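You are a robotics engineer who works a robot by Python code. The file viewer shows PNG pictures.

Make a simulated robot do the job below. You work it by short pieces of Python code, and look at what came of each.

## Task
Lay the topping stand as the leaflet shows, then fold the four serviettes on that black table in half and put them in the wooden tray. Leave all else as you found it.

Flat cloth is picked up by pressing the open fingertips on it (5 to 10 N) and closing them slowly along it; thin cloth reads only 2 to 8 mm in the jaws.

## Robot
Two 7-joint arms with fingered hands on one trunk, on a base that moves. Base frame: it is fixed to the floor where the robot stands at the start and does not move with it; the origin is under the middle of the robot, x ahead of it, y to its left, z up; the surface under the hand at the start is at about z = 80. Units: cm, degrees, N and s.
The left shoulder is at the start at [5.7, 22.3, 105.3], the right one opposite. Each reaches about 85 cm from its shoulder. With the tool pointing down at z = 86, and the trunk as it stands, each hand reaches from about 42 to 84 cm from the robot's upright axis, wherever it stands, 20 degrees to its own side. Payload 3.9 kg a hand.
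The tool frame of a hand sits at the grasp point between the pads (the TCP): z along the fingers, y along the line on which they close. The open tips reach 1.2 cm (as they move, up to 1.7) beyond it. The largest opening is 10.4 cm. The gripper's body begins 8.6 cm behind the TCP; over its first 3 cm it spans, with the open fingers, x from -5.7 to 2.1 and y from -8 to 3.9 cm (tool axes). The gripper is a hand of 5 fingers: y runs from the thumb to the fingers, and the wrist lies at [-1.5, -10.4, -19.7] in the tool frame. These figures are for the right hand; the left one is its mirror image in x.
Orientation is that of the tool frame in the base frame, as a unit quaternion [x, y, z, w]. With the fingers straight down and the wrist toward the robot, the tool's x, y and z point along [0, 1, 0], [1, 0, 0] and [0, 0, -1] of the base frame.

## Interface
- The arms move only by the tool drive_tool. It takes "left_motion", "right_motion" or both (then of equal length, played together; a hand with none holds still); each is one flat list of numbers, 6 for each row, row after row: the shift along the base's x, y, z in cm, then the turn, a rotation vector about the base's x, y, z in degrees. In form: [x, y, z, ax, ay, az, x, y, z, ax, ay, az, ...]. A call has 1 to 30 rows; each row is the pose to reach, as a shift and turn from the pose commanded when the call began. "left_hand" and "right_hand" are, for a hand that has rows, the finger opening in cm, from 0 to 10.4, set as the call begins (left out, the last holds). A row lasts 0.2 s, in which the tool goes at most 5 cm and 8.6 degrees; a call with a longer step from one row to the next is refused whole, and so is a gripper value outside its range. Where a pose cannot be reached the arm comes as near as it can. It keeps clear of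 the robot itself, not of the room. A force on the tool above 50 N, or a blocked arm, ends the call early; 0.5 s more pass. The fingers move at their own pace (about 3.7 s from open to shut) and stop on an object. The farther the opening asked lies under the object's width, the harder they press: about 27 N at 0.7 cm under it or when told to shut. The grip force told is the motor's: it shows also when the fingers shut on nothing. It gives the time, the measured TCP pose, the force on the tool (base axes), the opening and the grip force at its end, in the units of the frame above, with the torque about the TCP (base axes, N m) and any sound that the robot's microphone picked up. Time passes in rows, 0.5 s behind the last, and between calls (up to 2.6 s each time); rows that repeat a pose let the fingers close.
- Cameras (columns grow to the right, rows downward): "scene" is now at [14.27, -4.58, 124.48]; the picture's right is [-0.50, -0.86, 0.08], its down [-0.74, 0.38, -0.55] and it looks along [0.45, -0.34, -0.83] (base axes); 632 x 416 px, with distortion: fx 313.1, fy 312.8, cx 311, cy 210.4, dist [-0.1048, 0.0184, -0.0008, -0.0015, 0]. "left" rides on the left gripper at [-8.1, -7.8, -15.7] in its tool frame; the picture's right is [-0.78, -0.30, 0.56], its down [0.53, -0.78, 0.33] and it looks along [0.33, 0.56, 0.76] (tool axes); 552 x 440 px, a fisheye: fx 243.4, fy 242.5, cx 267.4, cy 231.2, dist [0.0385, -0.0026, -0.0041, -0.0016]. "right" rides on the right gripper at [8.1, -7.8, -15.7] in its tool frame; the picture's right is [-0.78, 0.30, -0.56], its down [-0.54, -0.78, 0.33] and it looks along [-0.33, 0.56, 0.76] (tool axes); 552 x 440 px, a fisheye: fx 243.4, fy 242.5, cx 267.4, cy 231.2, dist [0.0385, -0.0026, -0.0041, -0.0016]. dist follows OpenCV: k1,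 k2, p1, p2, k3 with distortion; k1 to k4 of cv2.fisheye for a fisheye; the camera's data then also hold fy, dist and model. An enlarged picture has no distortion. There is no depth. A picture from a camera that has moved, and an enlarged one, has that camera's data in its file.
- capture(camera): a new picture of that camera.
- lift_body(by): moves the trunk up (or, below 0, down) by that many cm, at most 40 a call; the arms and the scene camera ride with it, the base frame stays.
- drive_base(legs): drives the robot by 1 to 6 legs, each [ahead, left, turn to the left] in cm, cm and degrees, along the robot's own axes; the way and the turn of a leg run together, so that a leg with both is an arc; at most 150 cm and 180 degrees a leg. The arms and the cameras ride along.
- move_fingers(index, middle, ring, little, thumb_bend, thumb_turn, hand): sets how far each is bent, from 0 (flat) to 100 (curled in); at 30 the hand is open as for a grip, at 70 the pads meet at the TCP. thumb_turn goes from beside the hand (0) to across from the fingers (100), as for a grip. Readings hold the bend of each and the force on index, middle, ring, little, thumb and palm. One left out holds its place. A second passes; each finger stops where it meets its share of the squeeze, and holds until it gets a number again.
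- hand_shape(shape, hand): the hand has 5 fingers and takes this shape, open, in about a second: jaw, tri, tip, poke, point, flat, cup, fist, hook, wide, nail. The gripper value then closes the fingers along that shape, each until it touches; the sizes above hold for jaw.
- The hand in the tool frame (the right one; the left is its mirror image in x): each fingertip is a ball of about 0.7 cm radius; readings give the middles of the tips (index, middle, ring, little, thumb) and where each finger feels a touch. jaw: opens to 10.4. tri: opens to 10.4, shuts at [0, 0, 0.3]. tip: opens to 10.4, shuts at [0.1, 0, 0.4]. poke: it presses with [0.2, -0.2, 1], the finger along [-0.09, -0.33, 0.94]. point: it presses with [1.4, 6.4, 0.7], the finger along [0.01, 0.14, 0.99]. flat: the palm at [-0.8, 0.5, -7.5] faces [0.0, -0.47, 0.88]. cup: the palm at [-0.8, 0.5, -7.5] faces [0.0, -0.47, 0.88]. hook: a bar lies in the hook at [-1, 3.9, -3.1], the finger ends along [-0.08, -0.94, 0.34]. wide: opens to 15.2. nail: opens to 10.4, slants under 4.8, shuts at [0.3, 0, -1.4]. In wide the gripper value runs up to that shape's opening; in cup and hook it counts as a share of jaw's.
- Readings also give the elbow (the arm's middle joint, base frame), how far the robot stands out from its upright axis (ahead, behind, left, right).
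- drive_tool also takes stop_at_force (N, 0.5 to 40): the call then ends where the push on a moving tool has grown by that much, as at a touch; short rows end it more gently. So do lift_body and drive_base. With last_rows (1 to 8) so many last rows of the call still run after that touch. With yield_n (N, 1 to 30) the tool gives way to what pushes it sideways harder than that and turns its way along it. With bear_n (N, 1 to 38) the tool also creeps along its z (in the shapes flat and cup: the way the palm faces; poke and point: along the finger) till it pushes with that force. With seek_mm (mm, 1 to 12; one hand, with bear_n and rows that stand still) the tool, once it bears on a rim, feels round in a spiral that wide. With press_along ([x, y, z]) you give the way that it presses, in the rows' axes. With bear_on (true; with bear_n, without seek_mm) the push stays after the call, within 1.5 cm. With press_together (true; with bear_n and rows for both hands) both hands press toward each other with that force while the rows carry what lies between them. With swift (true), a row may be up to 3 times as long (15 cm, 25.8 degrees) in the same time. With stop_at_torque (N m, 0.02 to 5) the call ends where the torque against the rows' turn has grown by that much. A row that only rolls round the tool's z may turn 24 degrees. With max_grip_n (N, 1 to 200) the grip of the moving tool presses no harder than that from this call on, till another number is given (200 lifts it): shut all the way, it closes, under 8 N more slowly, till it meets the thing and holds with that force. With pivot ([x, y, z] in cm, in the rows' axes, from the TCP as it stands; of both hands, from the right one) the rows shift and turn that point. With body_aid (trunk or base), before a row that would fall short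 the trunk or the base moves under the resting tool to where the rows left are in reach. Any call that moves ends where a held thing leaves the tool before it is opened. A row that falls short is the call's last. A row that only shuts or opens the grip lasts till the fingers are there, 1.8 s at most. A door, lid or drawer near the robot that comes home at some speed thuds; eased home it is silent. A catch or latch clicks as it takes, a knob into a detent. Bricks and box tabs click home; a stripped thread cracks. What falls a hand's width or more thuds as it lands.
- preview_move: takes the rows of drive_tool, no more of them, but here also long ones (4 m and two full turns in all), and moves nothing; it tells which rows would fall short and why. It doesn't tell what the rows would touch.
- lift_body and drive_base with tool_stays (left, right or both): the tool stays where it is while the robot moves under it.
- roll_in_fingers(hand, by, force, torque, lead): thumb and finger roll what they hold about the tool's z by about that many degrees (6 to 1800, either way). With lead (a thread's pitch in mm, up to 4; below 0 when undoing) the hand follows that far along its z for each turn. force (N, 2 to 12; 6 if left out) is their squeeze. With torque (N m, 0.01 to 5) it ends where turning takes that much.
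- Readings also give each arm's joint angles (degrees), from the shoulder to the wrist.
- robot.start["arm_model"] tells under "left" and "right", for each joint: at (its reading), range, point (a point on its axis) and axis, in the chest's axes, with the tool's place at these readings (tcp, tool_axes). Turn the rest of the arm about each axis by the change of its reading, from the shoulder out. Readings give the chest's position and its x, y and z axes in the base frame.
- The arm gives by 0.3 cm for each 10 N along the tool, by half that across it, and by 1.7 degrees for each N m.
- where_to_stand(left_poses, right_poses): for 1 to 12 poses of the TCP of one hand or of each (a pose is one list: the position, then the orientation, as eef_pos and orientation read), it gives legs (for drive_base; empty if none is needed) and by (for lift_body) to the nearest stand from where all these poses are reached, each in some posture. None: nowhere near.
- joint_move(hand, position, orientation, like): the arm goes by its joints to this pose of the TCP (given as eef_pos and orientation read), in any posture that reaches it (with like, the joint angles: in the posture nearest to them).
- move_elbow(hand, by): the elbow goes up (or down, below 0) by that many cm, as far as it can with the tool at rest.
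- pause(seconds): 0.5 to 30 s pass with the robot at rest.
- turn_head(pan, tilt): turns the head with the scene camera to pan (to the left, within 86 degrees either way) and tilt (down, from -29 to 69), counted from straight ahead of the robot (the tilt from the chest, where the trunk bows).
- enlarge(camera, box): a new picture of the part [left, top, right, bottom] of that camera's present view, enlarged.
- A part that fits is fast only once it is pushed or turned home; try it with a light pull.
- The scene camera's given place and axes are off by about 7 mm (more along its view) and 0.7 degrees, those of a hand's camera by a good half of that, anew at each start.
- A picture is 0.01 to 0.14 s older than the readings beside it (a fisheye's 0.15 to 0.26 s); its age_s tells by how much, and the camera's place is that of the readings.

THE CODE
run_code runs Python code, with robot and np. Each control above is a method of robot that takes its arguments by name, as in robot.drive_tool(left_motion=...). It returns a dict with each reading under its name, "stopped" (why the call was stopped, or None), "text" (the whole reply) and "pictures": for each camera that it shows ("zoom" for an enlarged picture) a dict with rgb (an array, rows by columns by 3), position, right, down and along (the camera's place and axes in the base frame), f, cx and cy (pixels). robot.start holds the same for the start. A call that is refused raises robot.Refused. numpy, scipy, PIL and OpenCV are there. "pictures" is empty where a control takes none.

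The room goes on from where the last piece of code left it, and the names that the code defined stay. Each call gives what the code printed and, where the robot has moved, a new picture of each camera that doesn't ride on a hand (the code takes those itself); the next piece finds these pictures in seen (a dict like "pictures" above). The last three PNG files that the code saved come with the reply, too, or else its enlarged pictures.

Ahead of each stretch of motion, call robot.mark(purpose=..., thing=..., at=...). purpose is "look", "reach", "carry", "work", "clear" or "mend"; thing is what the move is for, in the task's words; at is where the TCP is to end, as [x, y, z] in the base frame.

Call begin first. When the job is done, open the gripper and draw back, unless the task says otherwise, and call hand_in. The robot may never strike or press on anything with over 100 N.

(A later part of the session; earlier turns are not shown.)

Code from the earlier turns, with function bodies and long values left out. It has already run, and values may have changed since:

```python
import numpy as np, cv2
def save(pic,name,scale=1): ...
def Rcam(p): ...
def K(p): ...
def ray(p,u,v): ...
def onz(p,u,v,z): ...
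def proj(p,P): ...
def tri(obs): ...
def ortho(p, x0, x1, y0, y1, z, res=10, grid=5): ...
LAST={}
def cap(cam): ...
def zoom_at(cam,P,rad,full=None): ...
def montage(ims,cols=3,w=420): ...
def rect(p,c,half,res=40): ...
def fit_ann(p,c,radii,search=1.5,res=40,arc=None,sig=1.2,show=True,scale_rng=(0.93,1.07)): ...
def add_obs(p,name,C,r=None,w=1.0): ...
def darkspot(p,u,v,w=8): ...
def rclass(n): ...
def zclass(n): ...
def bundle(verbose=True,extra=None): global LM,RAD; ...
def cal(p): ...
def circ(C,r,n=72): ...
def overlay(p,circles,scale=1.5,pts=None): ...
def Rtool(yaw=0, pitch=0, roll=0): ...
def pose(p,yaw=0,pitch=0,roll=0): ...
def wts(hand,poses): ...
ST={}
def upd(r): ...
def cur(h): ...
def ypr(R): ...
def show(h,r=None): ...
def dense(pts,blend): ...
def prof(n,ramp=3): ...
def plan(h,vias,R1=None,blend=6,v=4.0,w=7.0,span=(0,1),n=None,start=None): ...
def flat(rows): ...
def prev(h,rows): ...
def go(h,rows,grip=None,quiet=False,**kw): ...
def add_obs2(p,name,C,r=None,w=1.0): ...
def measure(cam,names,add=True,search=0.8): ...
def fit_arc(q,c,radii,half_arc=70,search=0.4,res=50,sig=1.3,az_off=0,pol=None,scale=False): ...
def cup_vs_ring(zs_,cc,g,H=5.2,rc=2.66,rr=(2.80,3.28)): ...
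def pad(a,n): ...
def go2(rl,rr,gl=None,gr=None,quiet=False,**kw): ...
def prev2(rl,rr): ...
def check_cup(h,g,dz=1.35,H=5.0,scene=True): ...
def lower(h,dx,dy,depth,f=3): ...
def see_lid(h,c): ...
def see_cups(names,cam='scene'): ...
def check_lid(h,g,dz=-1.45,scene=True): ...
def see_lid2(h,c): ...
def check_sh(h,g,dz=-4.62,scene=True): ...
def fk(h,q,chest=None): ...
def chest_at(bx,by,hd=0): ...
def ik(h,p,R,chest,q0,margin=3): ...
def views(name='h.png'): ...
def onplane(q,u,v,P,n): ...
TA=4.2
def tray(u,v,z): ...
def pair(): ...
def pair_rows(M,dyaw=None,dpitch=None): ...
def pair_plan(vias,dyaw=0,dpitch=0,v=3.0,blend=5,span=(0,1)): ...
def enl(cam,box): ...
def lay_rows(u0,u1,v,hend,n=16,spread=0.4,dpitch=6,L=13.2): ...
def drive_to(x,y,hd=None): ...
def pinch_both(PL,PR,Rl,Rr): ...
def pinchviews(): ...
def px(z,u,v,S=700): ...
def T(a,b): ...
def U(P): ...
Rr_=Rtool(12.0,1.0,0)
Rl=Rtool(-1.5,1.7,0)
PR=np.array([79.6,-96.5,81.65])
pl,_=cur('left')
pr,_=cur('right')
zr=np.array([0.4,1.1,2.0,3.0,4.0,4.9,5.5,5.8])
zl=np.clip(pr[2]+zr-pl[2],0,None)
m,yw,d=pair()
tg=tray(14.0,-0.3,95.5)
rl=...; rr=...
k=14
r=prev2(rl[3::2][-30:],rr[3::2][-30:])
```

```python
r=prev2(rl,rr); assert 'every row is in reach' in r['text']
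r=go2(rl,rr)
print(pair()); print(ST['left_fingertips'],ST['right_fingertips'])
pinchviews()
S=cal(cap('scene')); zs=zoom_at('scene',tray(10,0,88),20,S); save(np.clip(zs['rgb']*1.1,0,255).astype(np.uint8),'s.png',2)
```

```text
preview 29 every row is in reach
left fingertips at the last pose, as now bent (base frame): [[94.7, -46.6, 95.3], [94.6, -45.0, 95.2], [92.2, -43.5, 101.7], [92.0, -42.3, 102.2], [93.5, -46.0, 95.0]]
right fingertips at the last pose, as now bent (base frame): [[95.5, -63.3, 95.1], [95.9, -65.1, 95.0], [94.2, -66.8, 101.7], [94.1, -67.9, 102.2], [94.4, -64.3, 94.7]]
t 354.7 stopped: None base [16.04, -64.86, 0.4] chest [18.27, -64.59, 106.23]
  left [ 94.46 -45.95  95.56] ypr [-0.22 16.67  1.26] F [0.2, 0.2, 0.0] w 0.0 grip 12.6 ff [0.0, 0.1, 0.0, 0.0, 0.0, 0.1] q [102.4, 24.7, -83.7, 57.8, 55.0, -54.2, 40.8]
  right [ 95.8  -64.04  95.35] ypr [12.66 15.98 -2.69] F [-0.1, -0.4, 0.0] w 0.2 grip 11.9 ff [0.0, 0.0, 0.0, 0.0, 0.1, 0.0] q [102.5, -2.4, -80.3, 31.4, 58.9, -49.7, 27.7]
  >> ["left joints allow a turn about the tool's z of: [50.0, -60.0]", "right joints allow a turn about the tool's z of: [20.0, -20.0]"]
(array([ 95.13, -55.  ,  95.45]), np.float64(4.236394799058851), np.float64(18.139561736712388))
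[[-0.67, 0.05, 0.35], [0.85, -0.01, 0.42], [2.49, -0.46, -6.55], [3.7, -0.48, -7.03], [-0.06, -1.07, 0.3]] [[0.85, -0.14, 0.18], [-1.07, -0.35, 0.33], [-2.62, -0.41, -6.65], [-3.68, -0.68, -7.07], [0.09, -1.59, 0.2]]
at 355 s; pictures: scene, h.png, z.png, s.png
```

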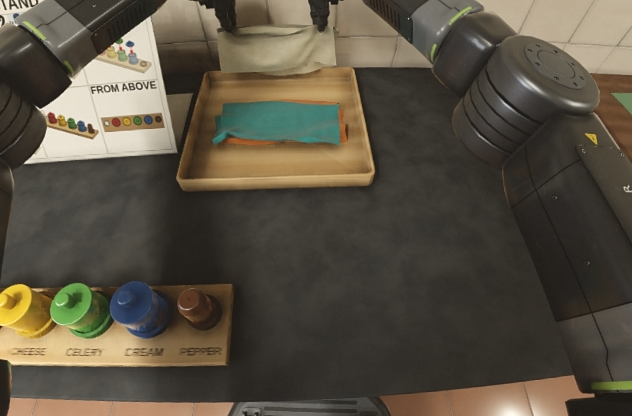

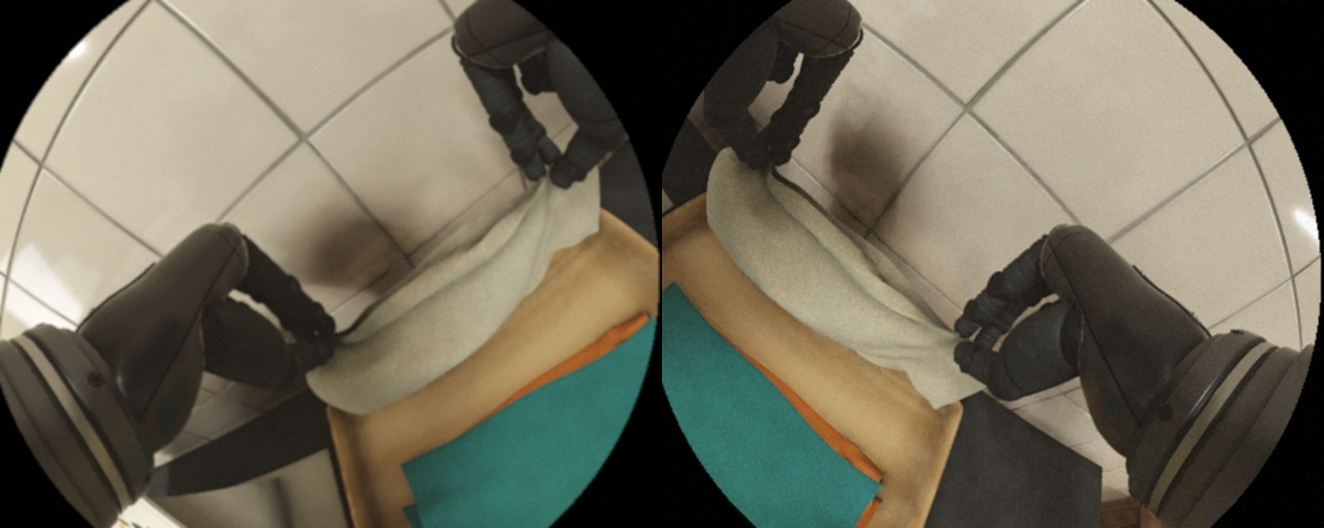

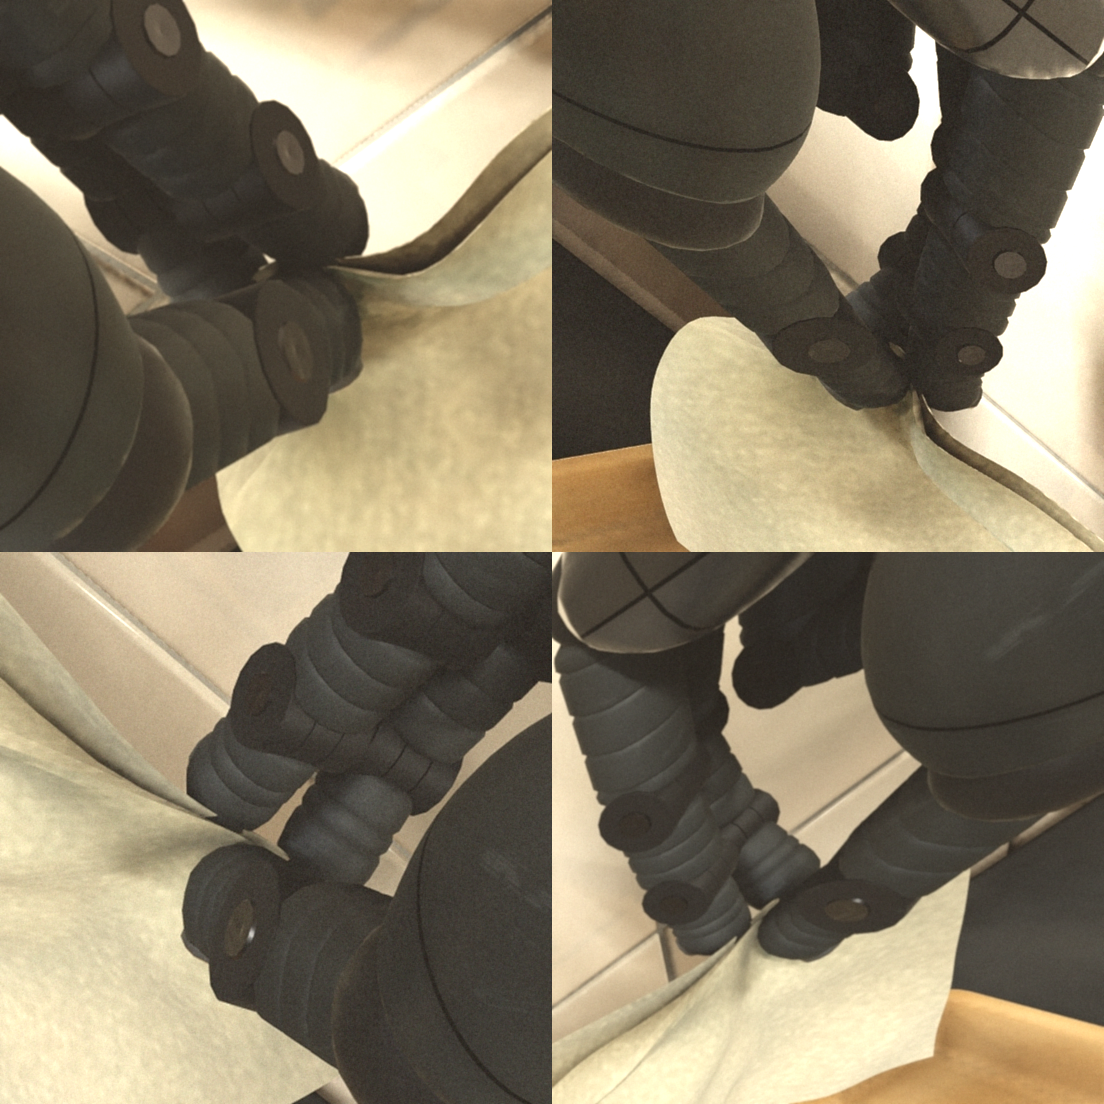

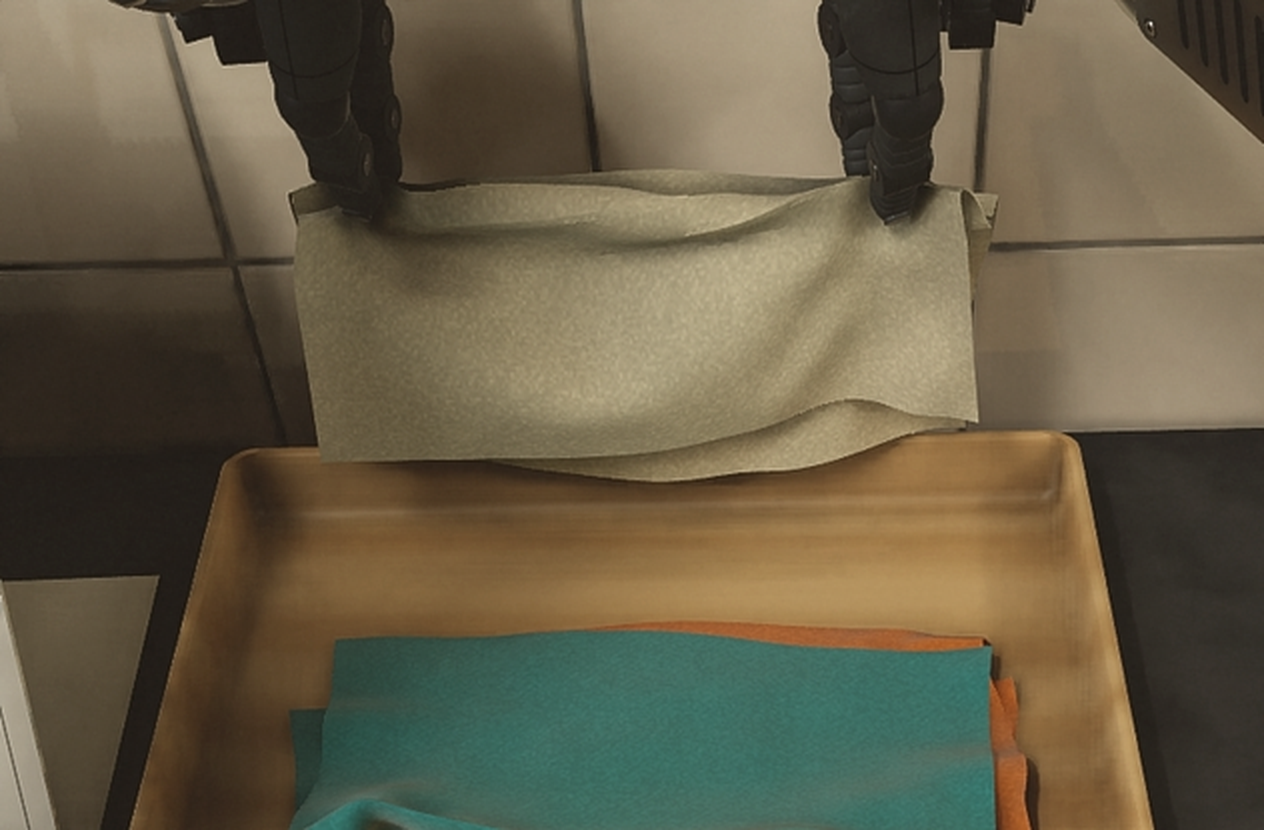

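```python
zt=zoom_at('scene',tray(0,0,82),17,S); save(np.clip(zt['rgb']*1.3,0,255).astype(np.uint8),'s.png',2)
zz=[zoom_at('scene',tray(0,11,82),7,S),zoom_at('scene',tray(0,-12,82),7,S),zoom_at('left',tray(2,11,82),7,cal(LAST['left'])),zoom_at('right',tray(2,-12,82),7,cal(LAST['right']))]
save(np.clip(montage(zz,2,650)*1.4,0,255).astype(np.uint8),'z.png')
for nme,(u_,v_),h in [('teal top FL',(335,640),81.6),('teal low FL',(291,710),81.3),('teal top FR',(991,647),81.8),('or top FR',(987,638),81.4),('or low FR',(1015,679),81.0)]:
    print(nme,U(onz(zs,u_/2,v_/2,h)))
```

```text
teal top FL [ 5.6 12.4 81.6]
teal low FL [ 2.1 13.6 81.3]
teal top FR [  3.9 -12.4  81.8]
or top FR [  5.  -12.3  81.4]
or low FR [  3.1 -13.3  81. ]
at 355 s; pictures: s.png, z.png
```

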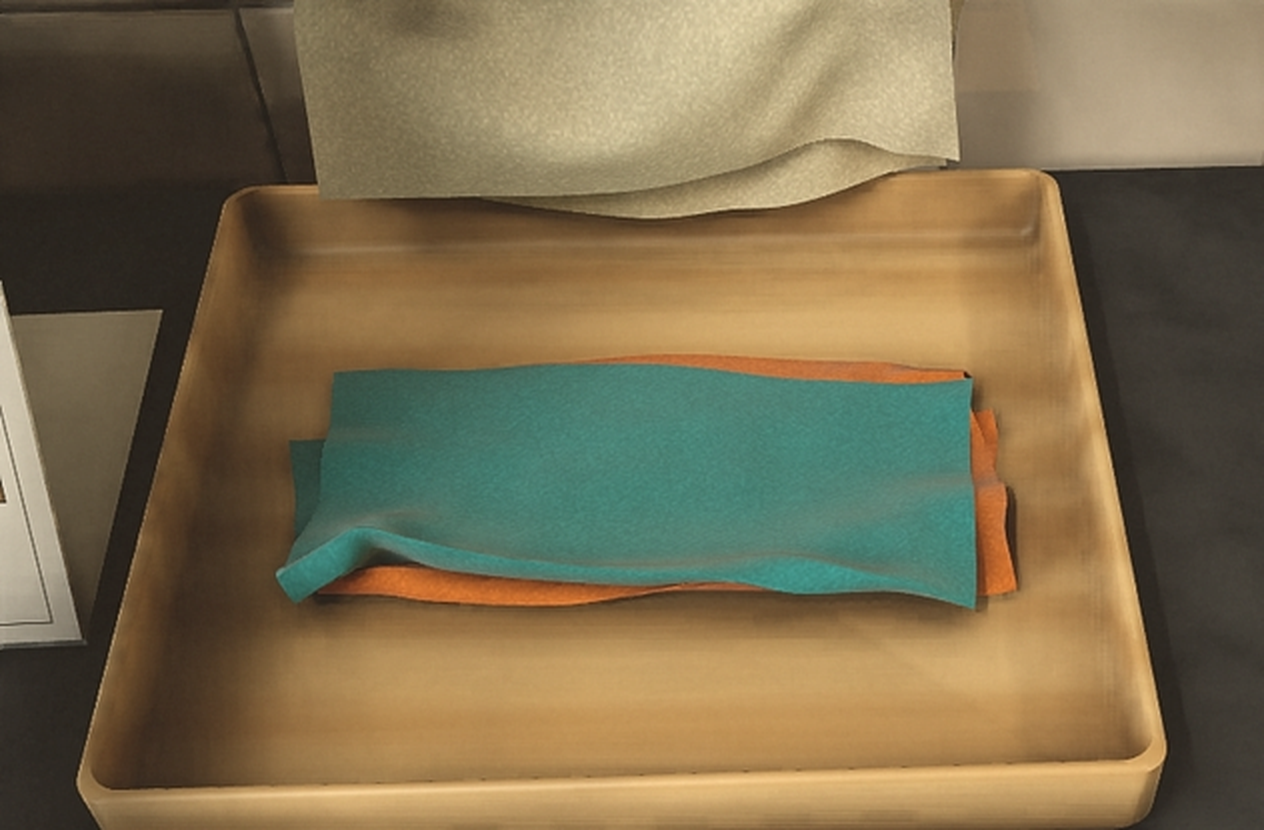

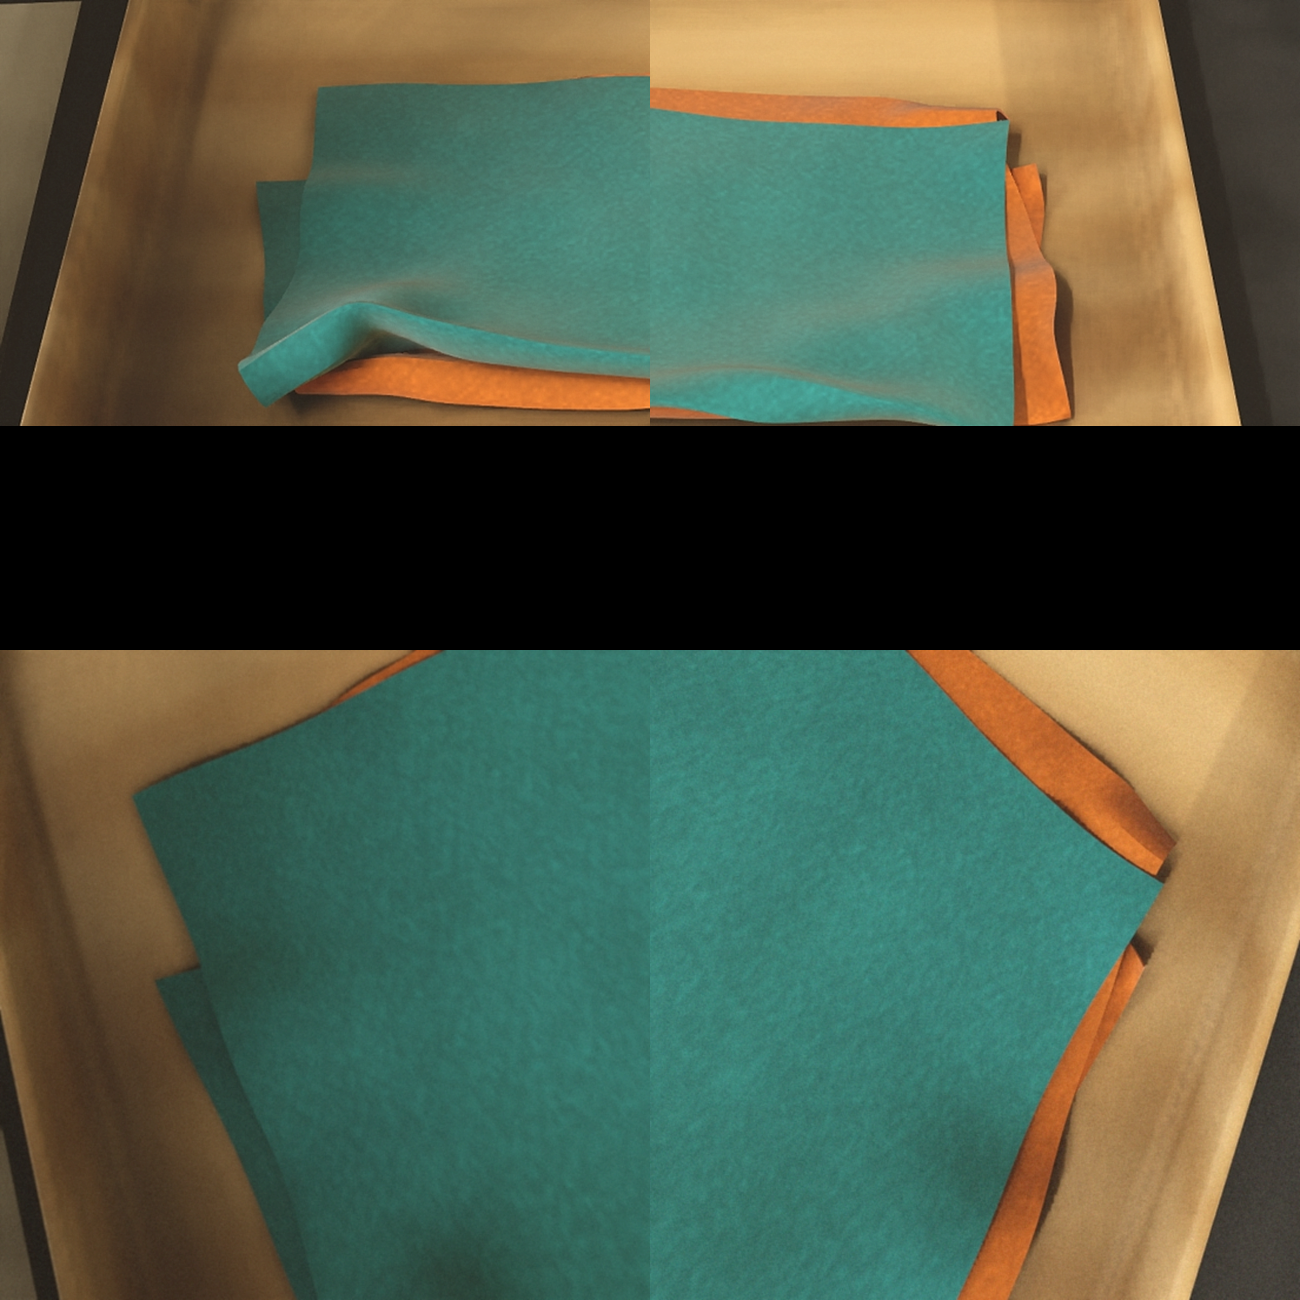

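```python
L=cal(LAST['left']); Rr=cal(LAST['right'])
zl=zoom_at('left',tray(14,9,90),9,L); zr=zoom_at('right',tray(14,9,90),9,Rr)
zl2=zoom_at('left',tray(14,-10,90),9,L); zr2=zoom_at('right',tray(14,-10,90),9,Rr)
save(np.clip(montage([zl,zr,zl2,zr2],2,552)*1.3,0,255).astype(np.uint8),'z.png')
for z in (zl,zr,zl2,zr2): print(z['rgb'].shape)
za=zoom_at('scene',tray(14,-11,92),5,S); zb=zoom_at('scene',tray(14,10,92),5,S)
save(np.clip(montage([zb,za],2,650)*1.3,0,255).astype(np.uint8),'s.png')
for nme,(u_,v_) in [('near BL',(322,461)),('near BR',(978,421)),('far mid',(660,481)),('near mid',(640,455)),('top L',(292,193)),('top R',(965,190)),('top mid',(640,175))]:
    o,d=ray(zs,u_/2,v_/2)
    out=[]
    for uu in (12.5,14,15.5):
        n=np.array([np.cos(np.radians(TA)),np.sin(np.radians(TA)),0]); t=(tray(uu,0,0)-o)@n/(d@n); out.append(U(o+t*d))
    print(nme,out)
```

```text
(552, 552, 3)
(552, 552, 3)
(552, 552, 3)
(552, 552, 3)
near BL [array([12.5, 13. , 84.5]), array([14. , 13.4, 83.5]), array([15.5, 13.8, 82.5])]
near BR [array([ 12.5, -12.3,  85.5]), array([ 14. , -12.5,  84.5]), array([ 15.5, -12.7,  83.6])]
far mid [array([12.5,  0.1, 83.3]), array([14. ,  0.2, 82.3]), array([15.5,  0.3, 81.3])]
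near mid [array([12.5,  0.7, 84.4]), array([14. ,  0.9, 83.4]), array([15.5,  1. , 82.5])]
top L [array([12.5, 11.5, 94.3]), array([14. , 11.9, 93.6]), array([15.5, 12.3, 92.9])]
top R [array([ 12.5, -11.3,  93.9]), array([ 14. , -11.5,  93.2]), array([ 15.5, -11.6,  92.4])]
top mid [array([12.5, -0.3, 94.6]), array([14. , -0.2, 93.9]), array([15.5, -0.1, 93.2])]
at 355 s; pictures: z.png, s.png
```

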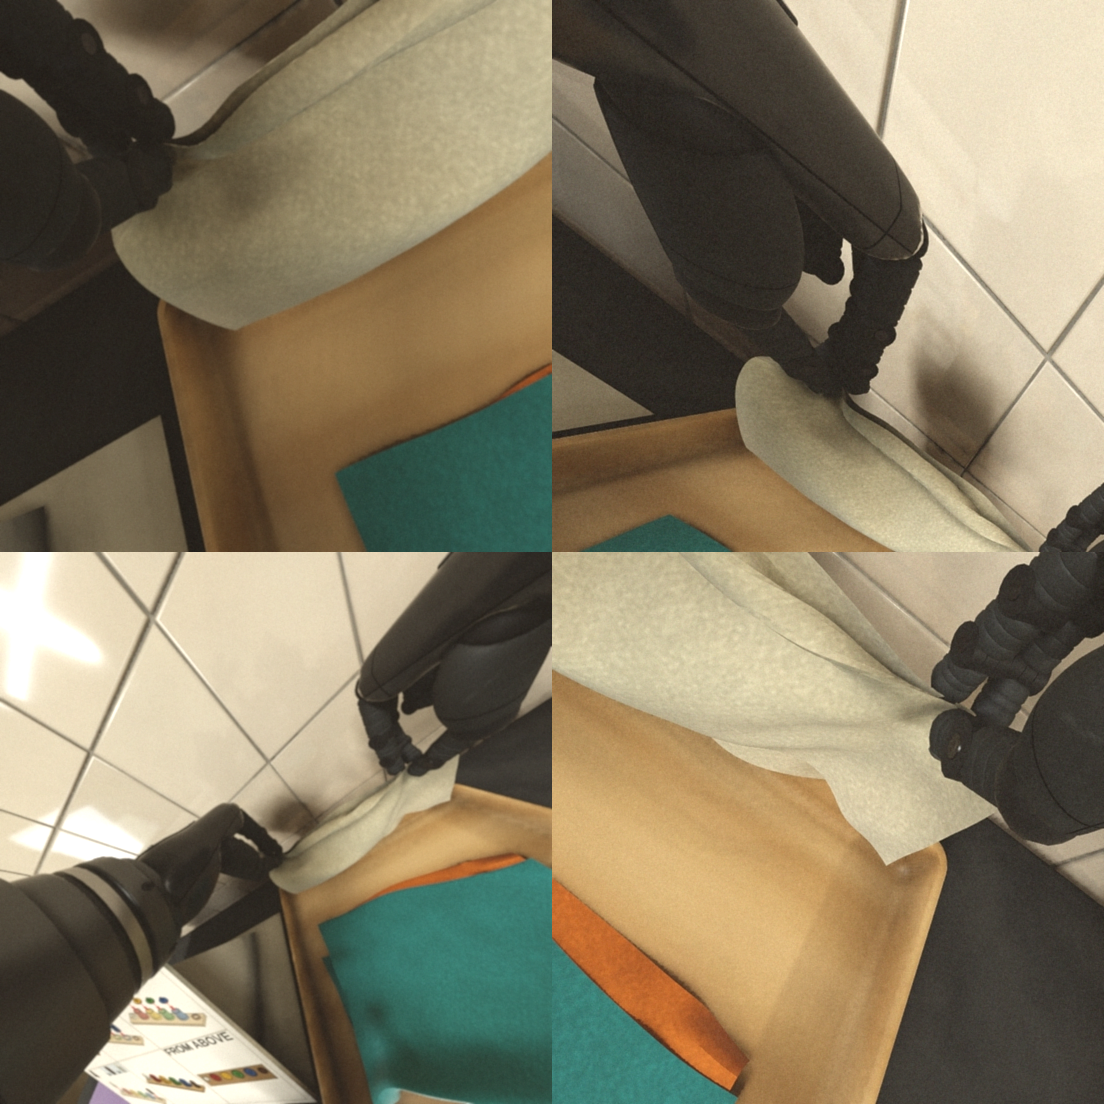

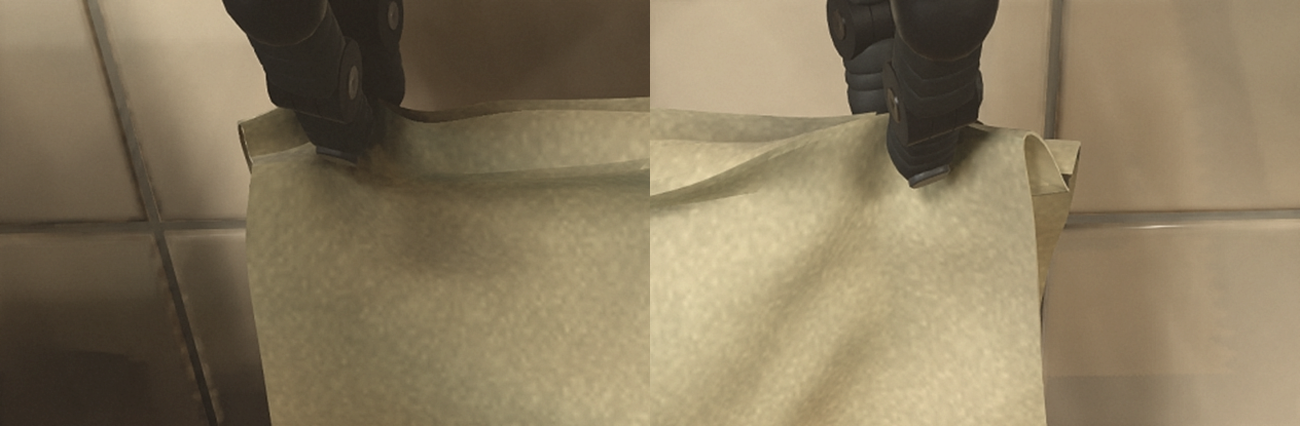

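```python
A=tri([(zl,237,330),(zr,193,448),(zs,161,230.5)]); print(A,U(A[0]))
B=tri([(zr2,335,313),(zl2,450,248),(zs,489,210.5)]); print(B,U(B[0]))
print(U(cur('left')[0]),U(cur('right')[0]))
for h in('left','right'):
    p,R=cur(h); print(proj(zs,np.array([p+R@np.array(ST[h+'_fingertips'][4])]))*2)
```

```text
(array([ 92.32, -41.81,  84.86]), [0.22, 0.17, 0.2]) [12.1 13.  84.9]
(array([ 94.29, -67.46,  86.1 ]), [0.12, 0.48, 0.56]) [ 12.2 -12.7  86.1]
[13.9  8.8 95.6] [13.9 -9.4 95.4]
[[370.47 163.21]]
[[913.83 166.81]]
at 355 s; pictures: none, as the robot has not moved
```

```python
pts=[(14.1,95.0),(14.3,94.0),(14.3,92.9),(13.9,91.8),(13.0,91.0),(11.9,90.5),(10.7,90.1),(9.5,89.7),(8.3,89.2),(7.2,88.6),(6.1,87.9),(5.2,87.1),(4.4,86.3),(3.7,85.4),(3.1,84.6),(2.7,83.9),(2.4,83.5),(2.3,83.3)]
M=np.array([tray(a,-0.3,b) for a,b in pts]); s=np.linspace(0,1,len(M)+1)[1:]
rl,rr=pair_rows(M,0*s,6*s)
sp=np.clip(s/0.6,0,1)*0.15; rl[:,1]+=sp; rr[:,1]-=sp
r=prev2(rl,rr); assert 'every row is in reach' in r['text']
robot.mark(purpose='work',thing='cream serviette',at=[round(float(x),1) for x in M[-1]])
r=go2(rl,rr)
print(pair())
views()
S=cal(cap('scene')); zs=zoom_at('scene',tray(4,0,82),20,S); save(np.clip(zs['rgb']*1.1,0,255).astype(np.uint8),'s.png',2)
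zz=[zoom_at('left',tray(6,-9,82),8,cal(LAST['left'])),zoom_at('right',tray(6,9,82),8,cal(LAST['right'])),zoom_at('left',tray(6,8,82),8,cal(LAST['left'])),zoom_at('right',tray(6,-8,82),8,cal(LAST['right']))]
save(np.clip(montage(zz,2,600)*1.2,0,255).astype(np.uint8),'z.png')
```

```text
preview 18 every row is in reach
left fingertips at the last pose, as now bent (base frame): [[83.1, -47.3, 83.2], [83.0, -45.7, 83.1], [79.9, -44.2, 89.3], [79.7, -43.0, 89.8], [82.0, -46.7, 82.7]]
right fingertips at the last pose, as now bent (base frame): [[83.9, -64.3, 82.9], [84.3, -66.0, 82.9], [82.0, -67.8, 89.3], [81.8, -69.0, 89.8], [82.8, -65.3, 82.4]]
t 360.1 stopped: None base [16.04, -64.86, 0.4] chest [18.13, -64.59, 106.27]
  left [ 82.89 -46.55  83.48] ypr [ 0.01 22.51  1.32] F [0.4, 0.1, 0.6] w 0.0 grip 11.7 ff [0.1, 0.0, 0.1, 0.1, 0.1, 0.1] q [87.7, 42.0, -88.2, 97.6, 23.8, -58.7, 74.2]
  right [ 84.19 -64.96  83.25] ypr [12.43 21.45 -3.36] F [-0.2, -0.3, 1.3] w 0.2 grip 12.3 ff [0.1, 0.0, 0.0, 0.0, 0.0, 0.0] q [90.6, 19.6, -91.4, 84.1, 26.7, -57.6, 70.8]
  >> ["left joints allow a turn about the tool's z of: [40.0, -150.0]", "right joints allow a turn about the tool's z of: [100.0, -40.0]"]
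(array([ 83.54, -55.75,  83.37]), np.float64(4.039167926277106), np.float64(18.45584189355771))
at 360 s; pictures: scene, h.png, s.png, z.png
```

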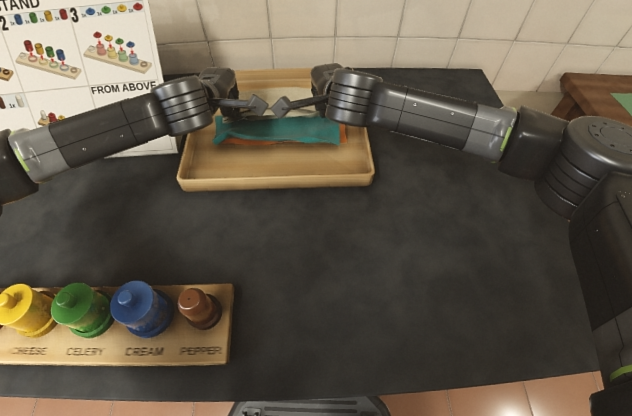

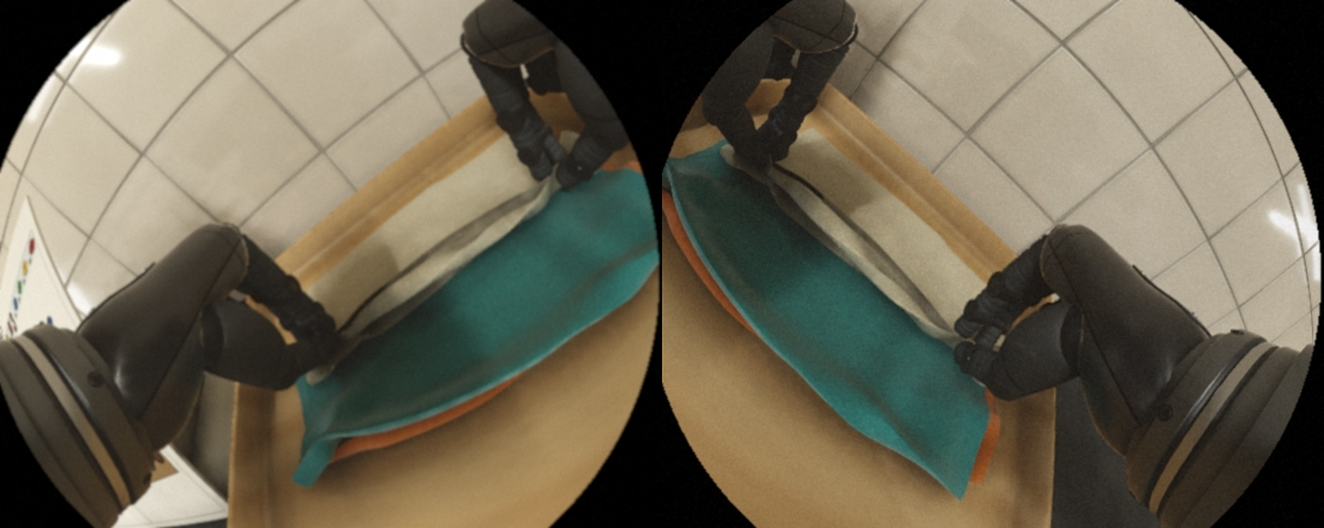

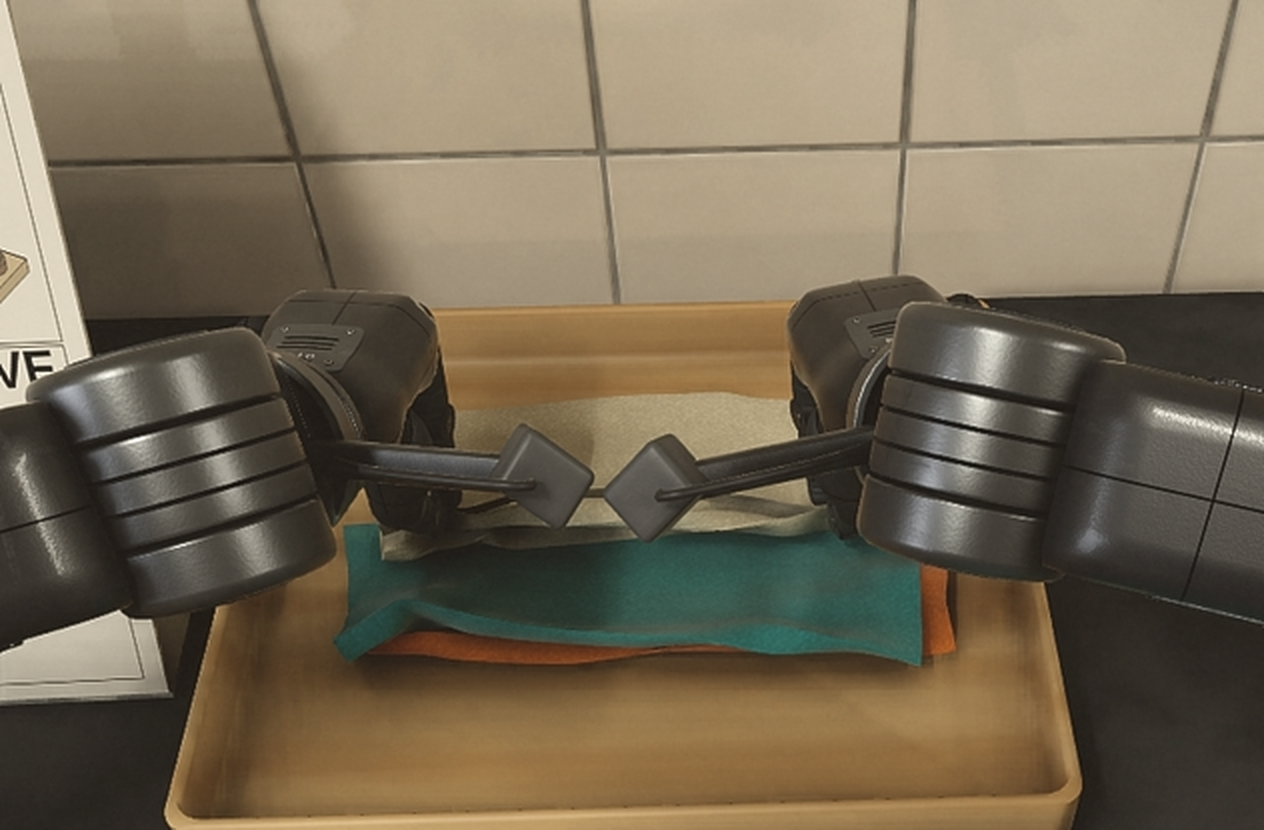

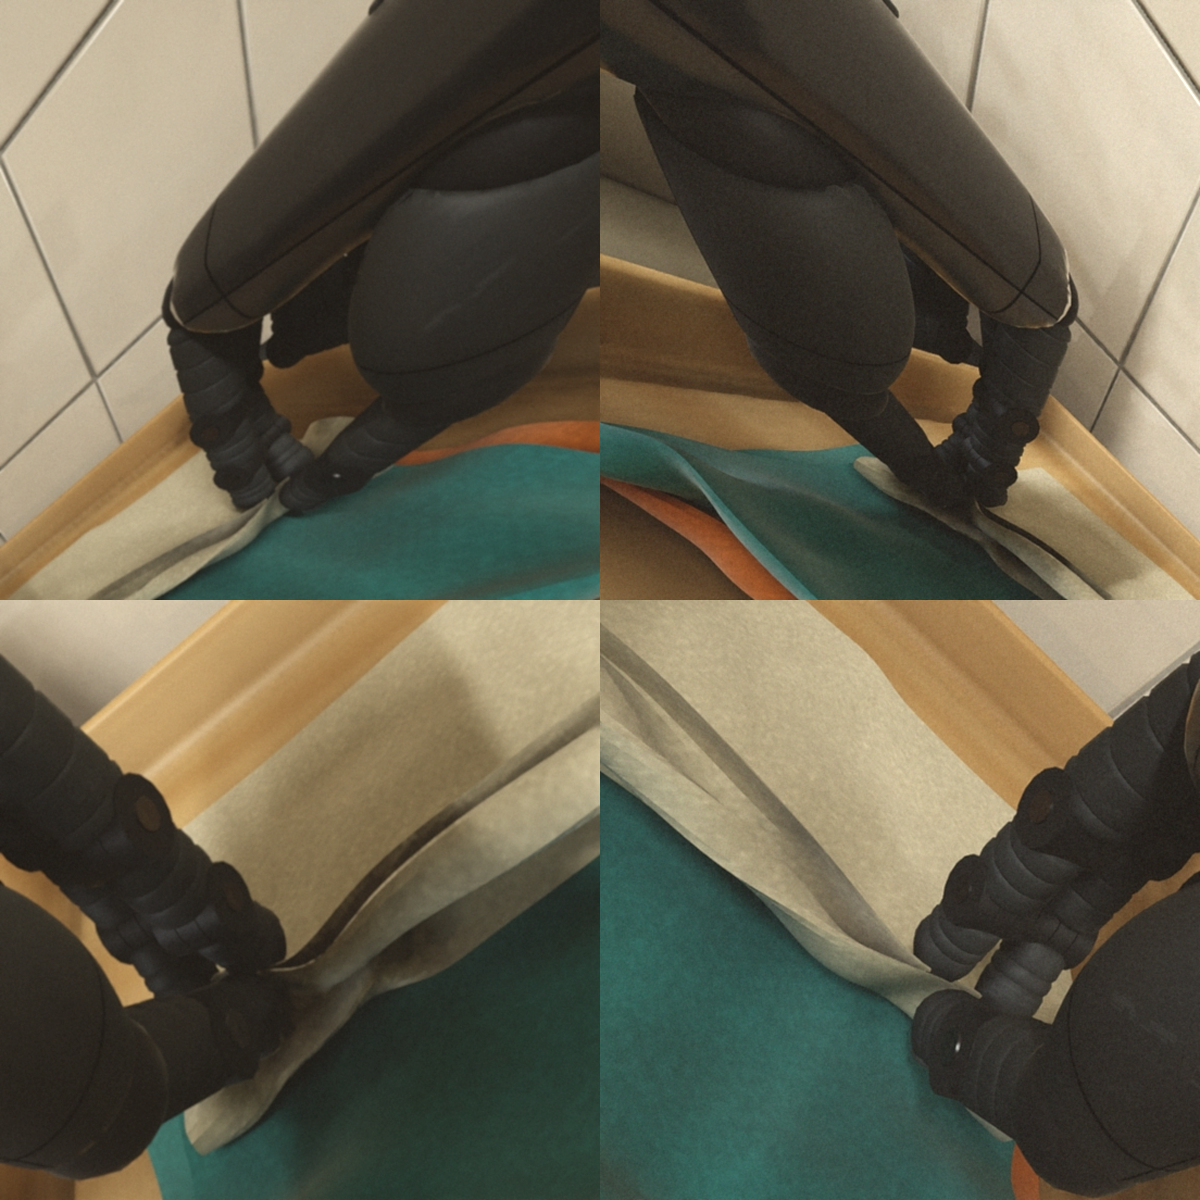

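```python
robot.mark(purpose='clear',thing='cream serviette',at=[round(float(x),1) for x in tray(-7,-0.3,89)])
M=np.array([tray(a,-0.3,b) for a,b in [(2.2,83.6),(2.0,83.9),(1.7,84.1),(1.2,84.3),(0.5,84.4),(-0.4,84.6),(-1.4,85.0),(-2.6,85.7),(-3.9,86.7),(-5.2,87.8),(-6.2,88.6),(-6.6,89)]])
rl,rr=pair_rows(M)
r=go2(rl,rr,2.6,2.6)
views()
S=cal(cap('scene')); zs=zoom_at('scene',tray(4,0,82),20,S); save(np.clip(zs['rgb']*1.1,0,255).astype(np.uint8),'s.png',2)
zz=[zoom_at('left',tray(5,-8,82),9,cal(LAST['left'])),zoom_at('right',tray(5,9,82),9,cal(LAST['right'])),zoom_at('left',tray(5,8,82),9,cal(LAST['left'])),zoom_at('right',tray(5,-8,82),9,cal(LAST['right']))]
save(np.clip(montage(zz,2,650)*1.2,0,255).astype(np.uint8),'z.png')
```

```text
t 362.9 stopped: None base [16.04, -64.86, 0.4] chest [18.06, -64.6, 106.34]
  left [ 73.97 -47.31  89.06] ypr [ 0.01 22.51  1.32] F [0.4, 0.7, 0.2] w 2.41 grip 0.1 ff [0.0, 0.0, 0.0, 0.1, 0.0, 0.1] q [92.3, 49.6, -86.4, 119.6, 27.5, -73.6, 77.5]
  right [ 75.34 -65.74  88.83] ypr [12.54 21.48 -3.22] F [-0.6, -0.6, 0.1] w 2.59 grip 0.0 ff [0.1, 0.0, 0.1, 0.0, 0.0, 0.0] q [95.4, 26.7, -89.7, 107.5, 29.2, -73.4, 76.1]
  >> ["left joints allow a turn about the tool's z of: [230.0, -100.0]", "right joints allow a turn about the tool's z of: [120.0, -210.0]"]
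at 363 s; pictures: scene, h.png, s.png, z.png
```

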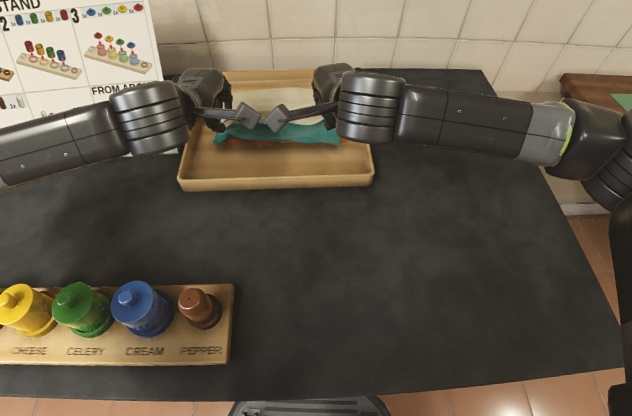

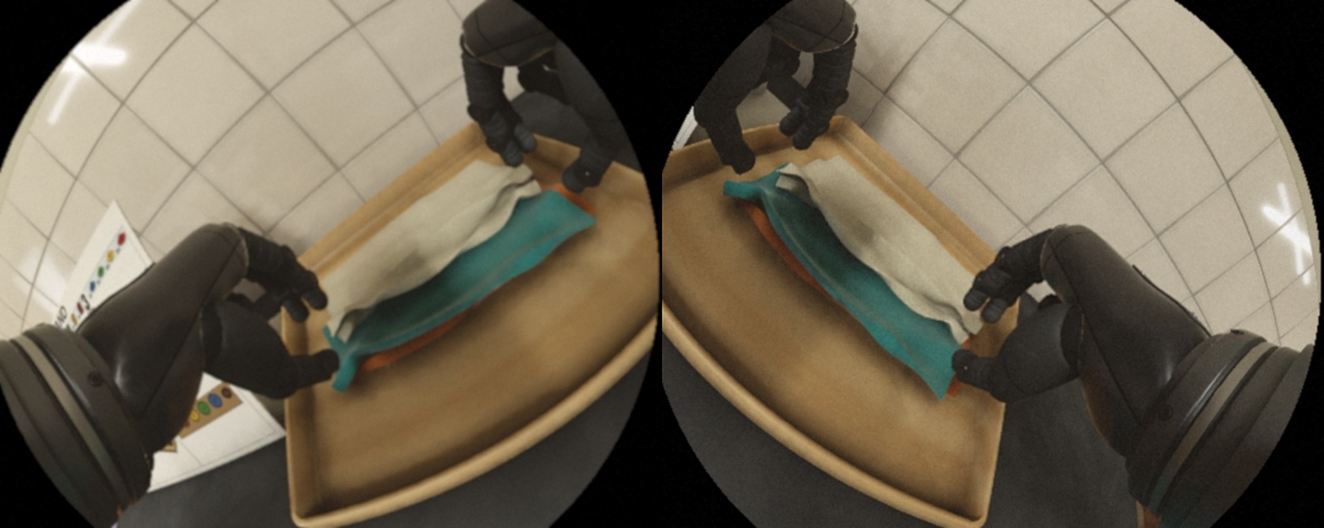

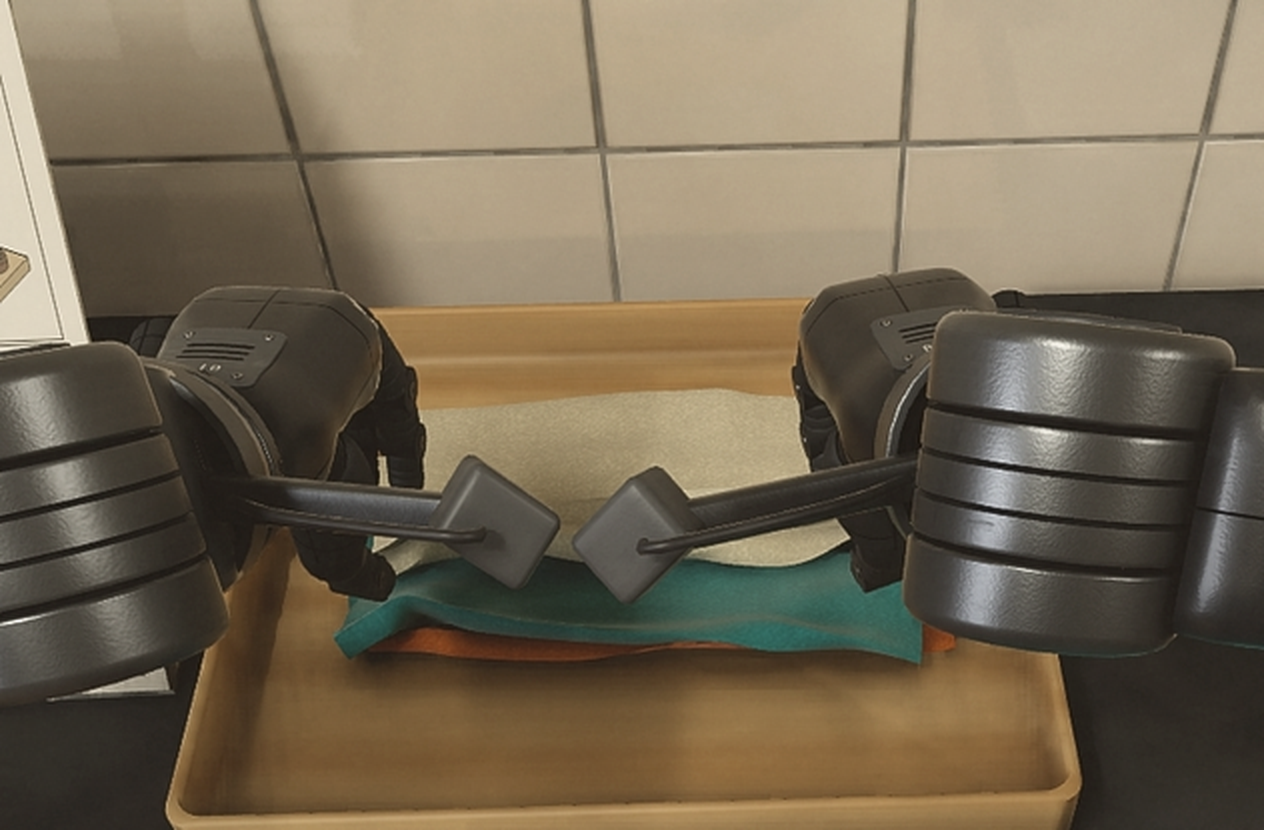

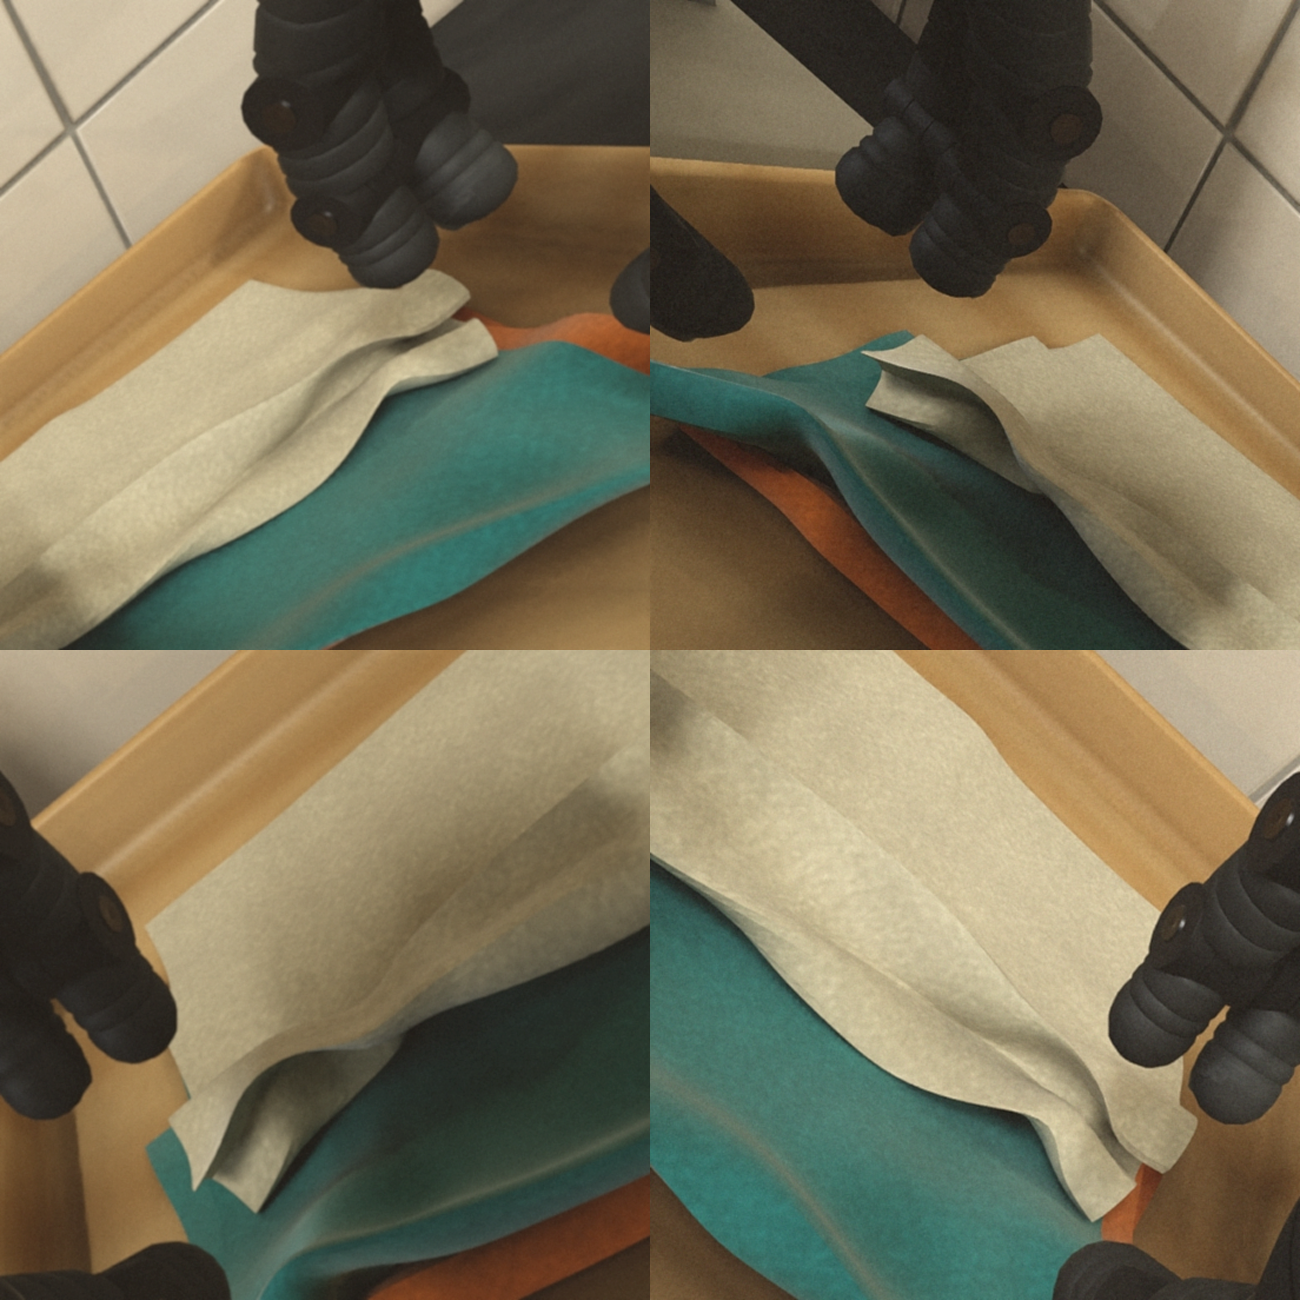

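```python
k=552/650
def T2(a,b): 
    X,e=tri([(zz[2],a[0]*k,(a[1]-650)*k),(zz[1],(b[0]-650)*k,b[1]*k)]); return U(X),e
print('cream low ridge end',T2((260,1212),(868,407)))
print('cream up ridge end',T2((195,1190),(862,352)))
print('cream boundary',T2((405,1035),(1045,495)))
print('cream top corner',T2((146,926),(1100,335)))
print('teal low corner',T2((165,1130),(908,331)))
print('kink',T2((300,1245),(805,410)))
for nme,(u_,v_),h in [('cream low corner',(1035,337),81.2),('cream top corner',(1100,335),81.3),('teal low',(908,331),81.3)]: print(nme,U(onz(zz[1],(u_-650)*k,v_*k,h)))
for nme,(u_,v_),h in [('cream FR',(250,280),81.3),('cream up ridge R',(470,295),83),('cream low ridge R',(497,352),82.3)]: print(nme,U(onz(zz[0],u_*k,v_*k,h)))
L=cal(LAST['left']); Rr=cal(LAST['right'])
zA=zoom_at('left',tray(-3,9,82),6,L); zB=zoom_at('right',tray(-3,9,82),6,Rr)
def mk(z,pts):
    im=np.clip(z['rgb']*1.5,0,255).astype(np.uint8).copy()
    for P in pts:
        u_,v_=proj(z,np.array([P]))[0]; cv2.circle(im,(int(u_),int(v_)),3,(255,0,0),-1)
    return im
pts=[tray(a,b,82.2) for a in (-2,-4,-6) for b in (7,9,11)]
save(montage([mk(zA,pts),mk(zB,pts)],2,700),'z.png')
```

```text
cream low ridge end (array([-0.5, 11.6, 80.8]), [0.14, 0.14])
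cream up ridge end (array([-0.7, 12.1, 82.5]), [0.15, 0.15])
cream boundary (array([ 1. ,  7. , 81.2]), [0.16, 0.16])
cream top corner (array([12.5, 13.2, 80.4]), [0.2, 0.2])
teal low corner (array([ 0.9, 12.2, 83. ]), [0.19, 0.19])
kink (array([-5.8,  9. , 84.8]), [0.21, 0.21])
cream low corner [ 7.4 12.7 81.2]
cream top corner [10.6 12.3 81.3]
teal low [ 2.7 13.6 81.3]
cream FR [ 11.7 -13.1  81.3]
cream up ridge R [  0.6 -13.   83. ]
cream low ridge R [ -1.2 -12.   82.3]
at 363 s; pictures: z.png
```

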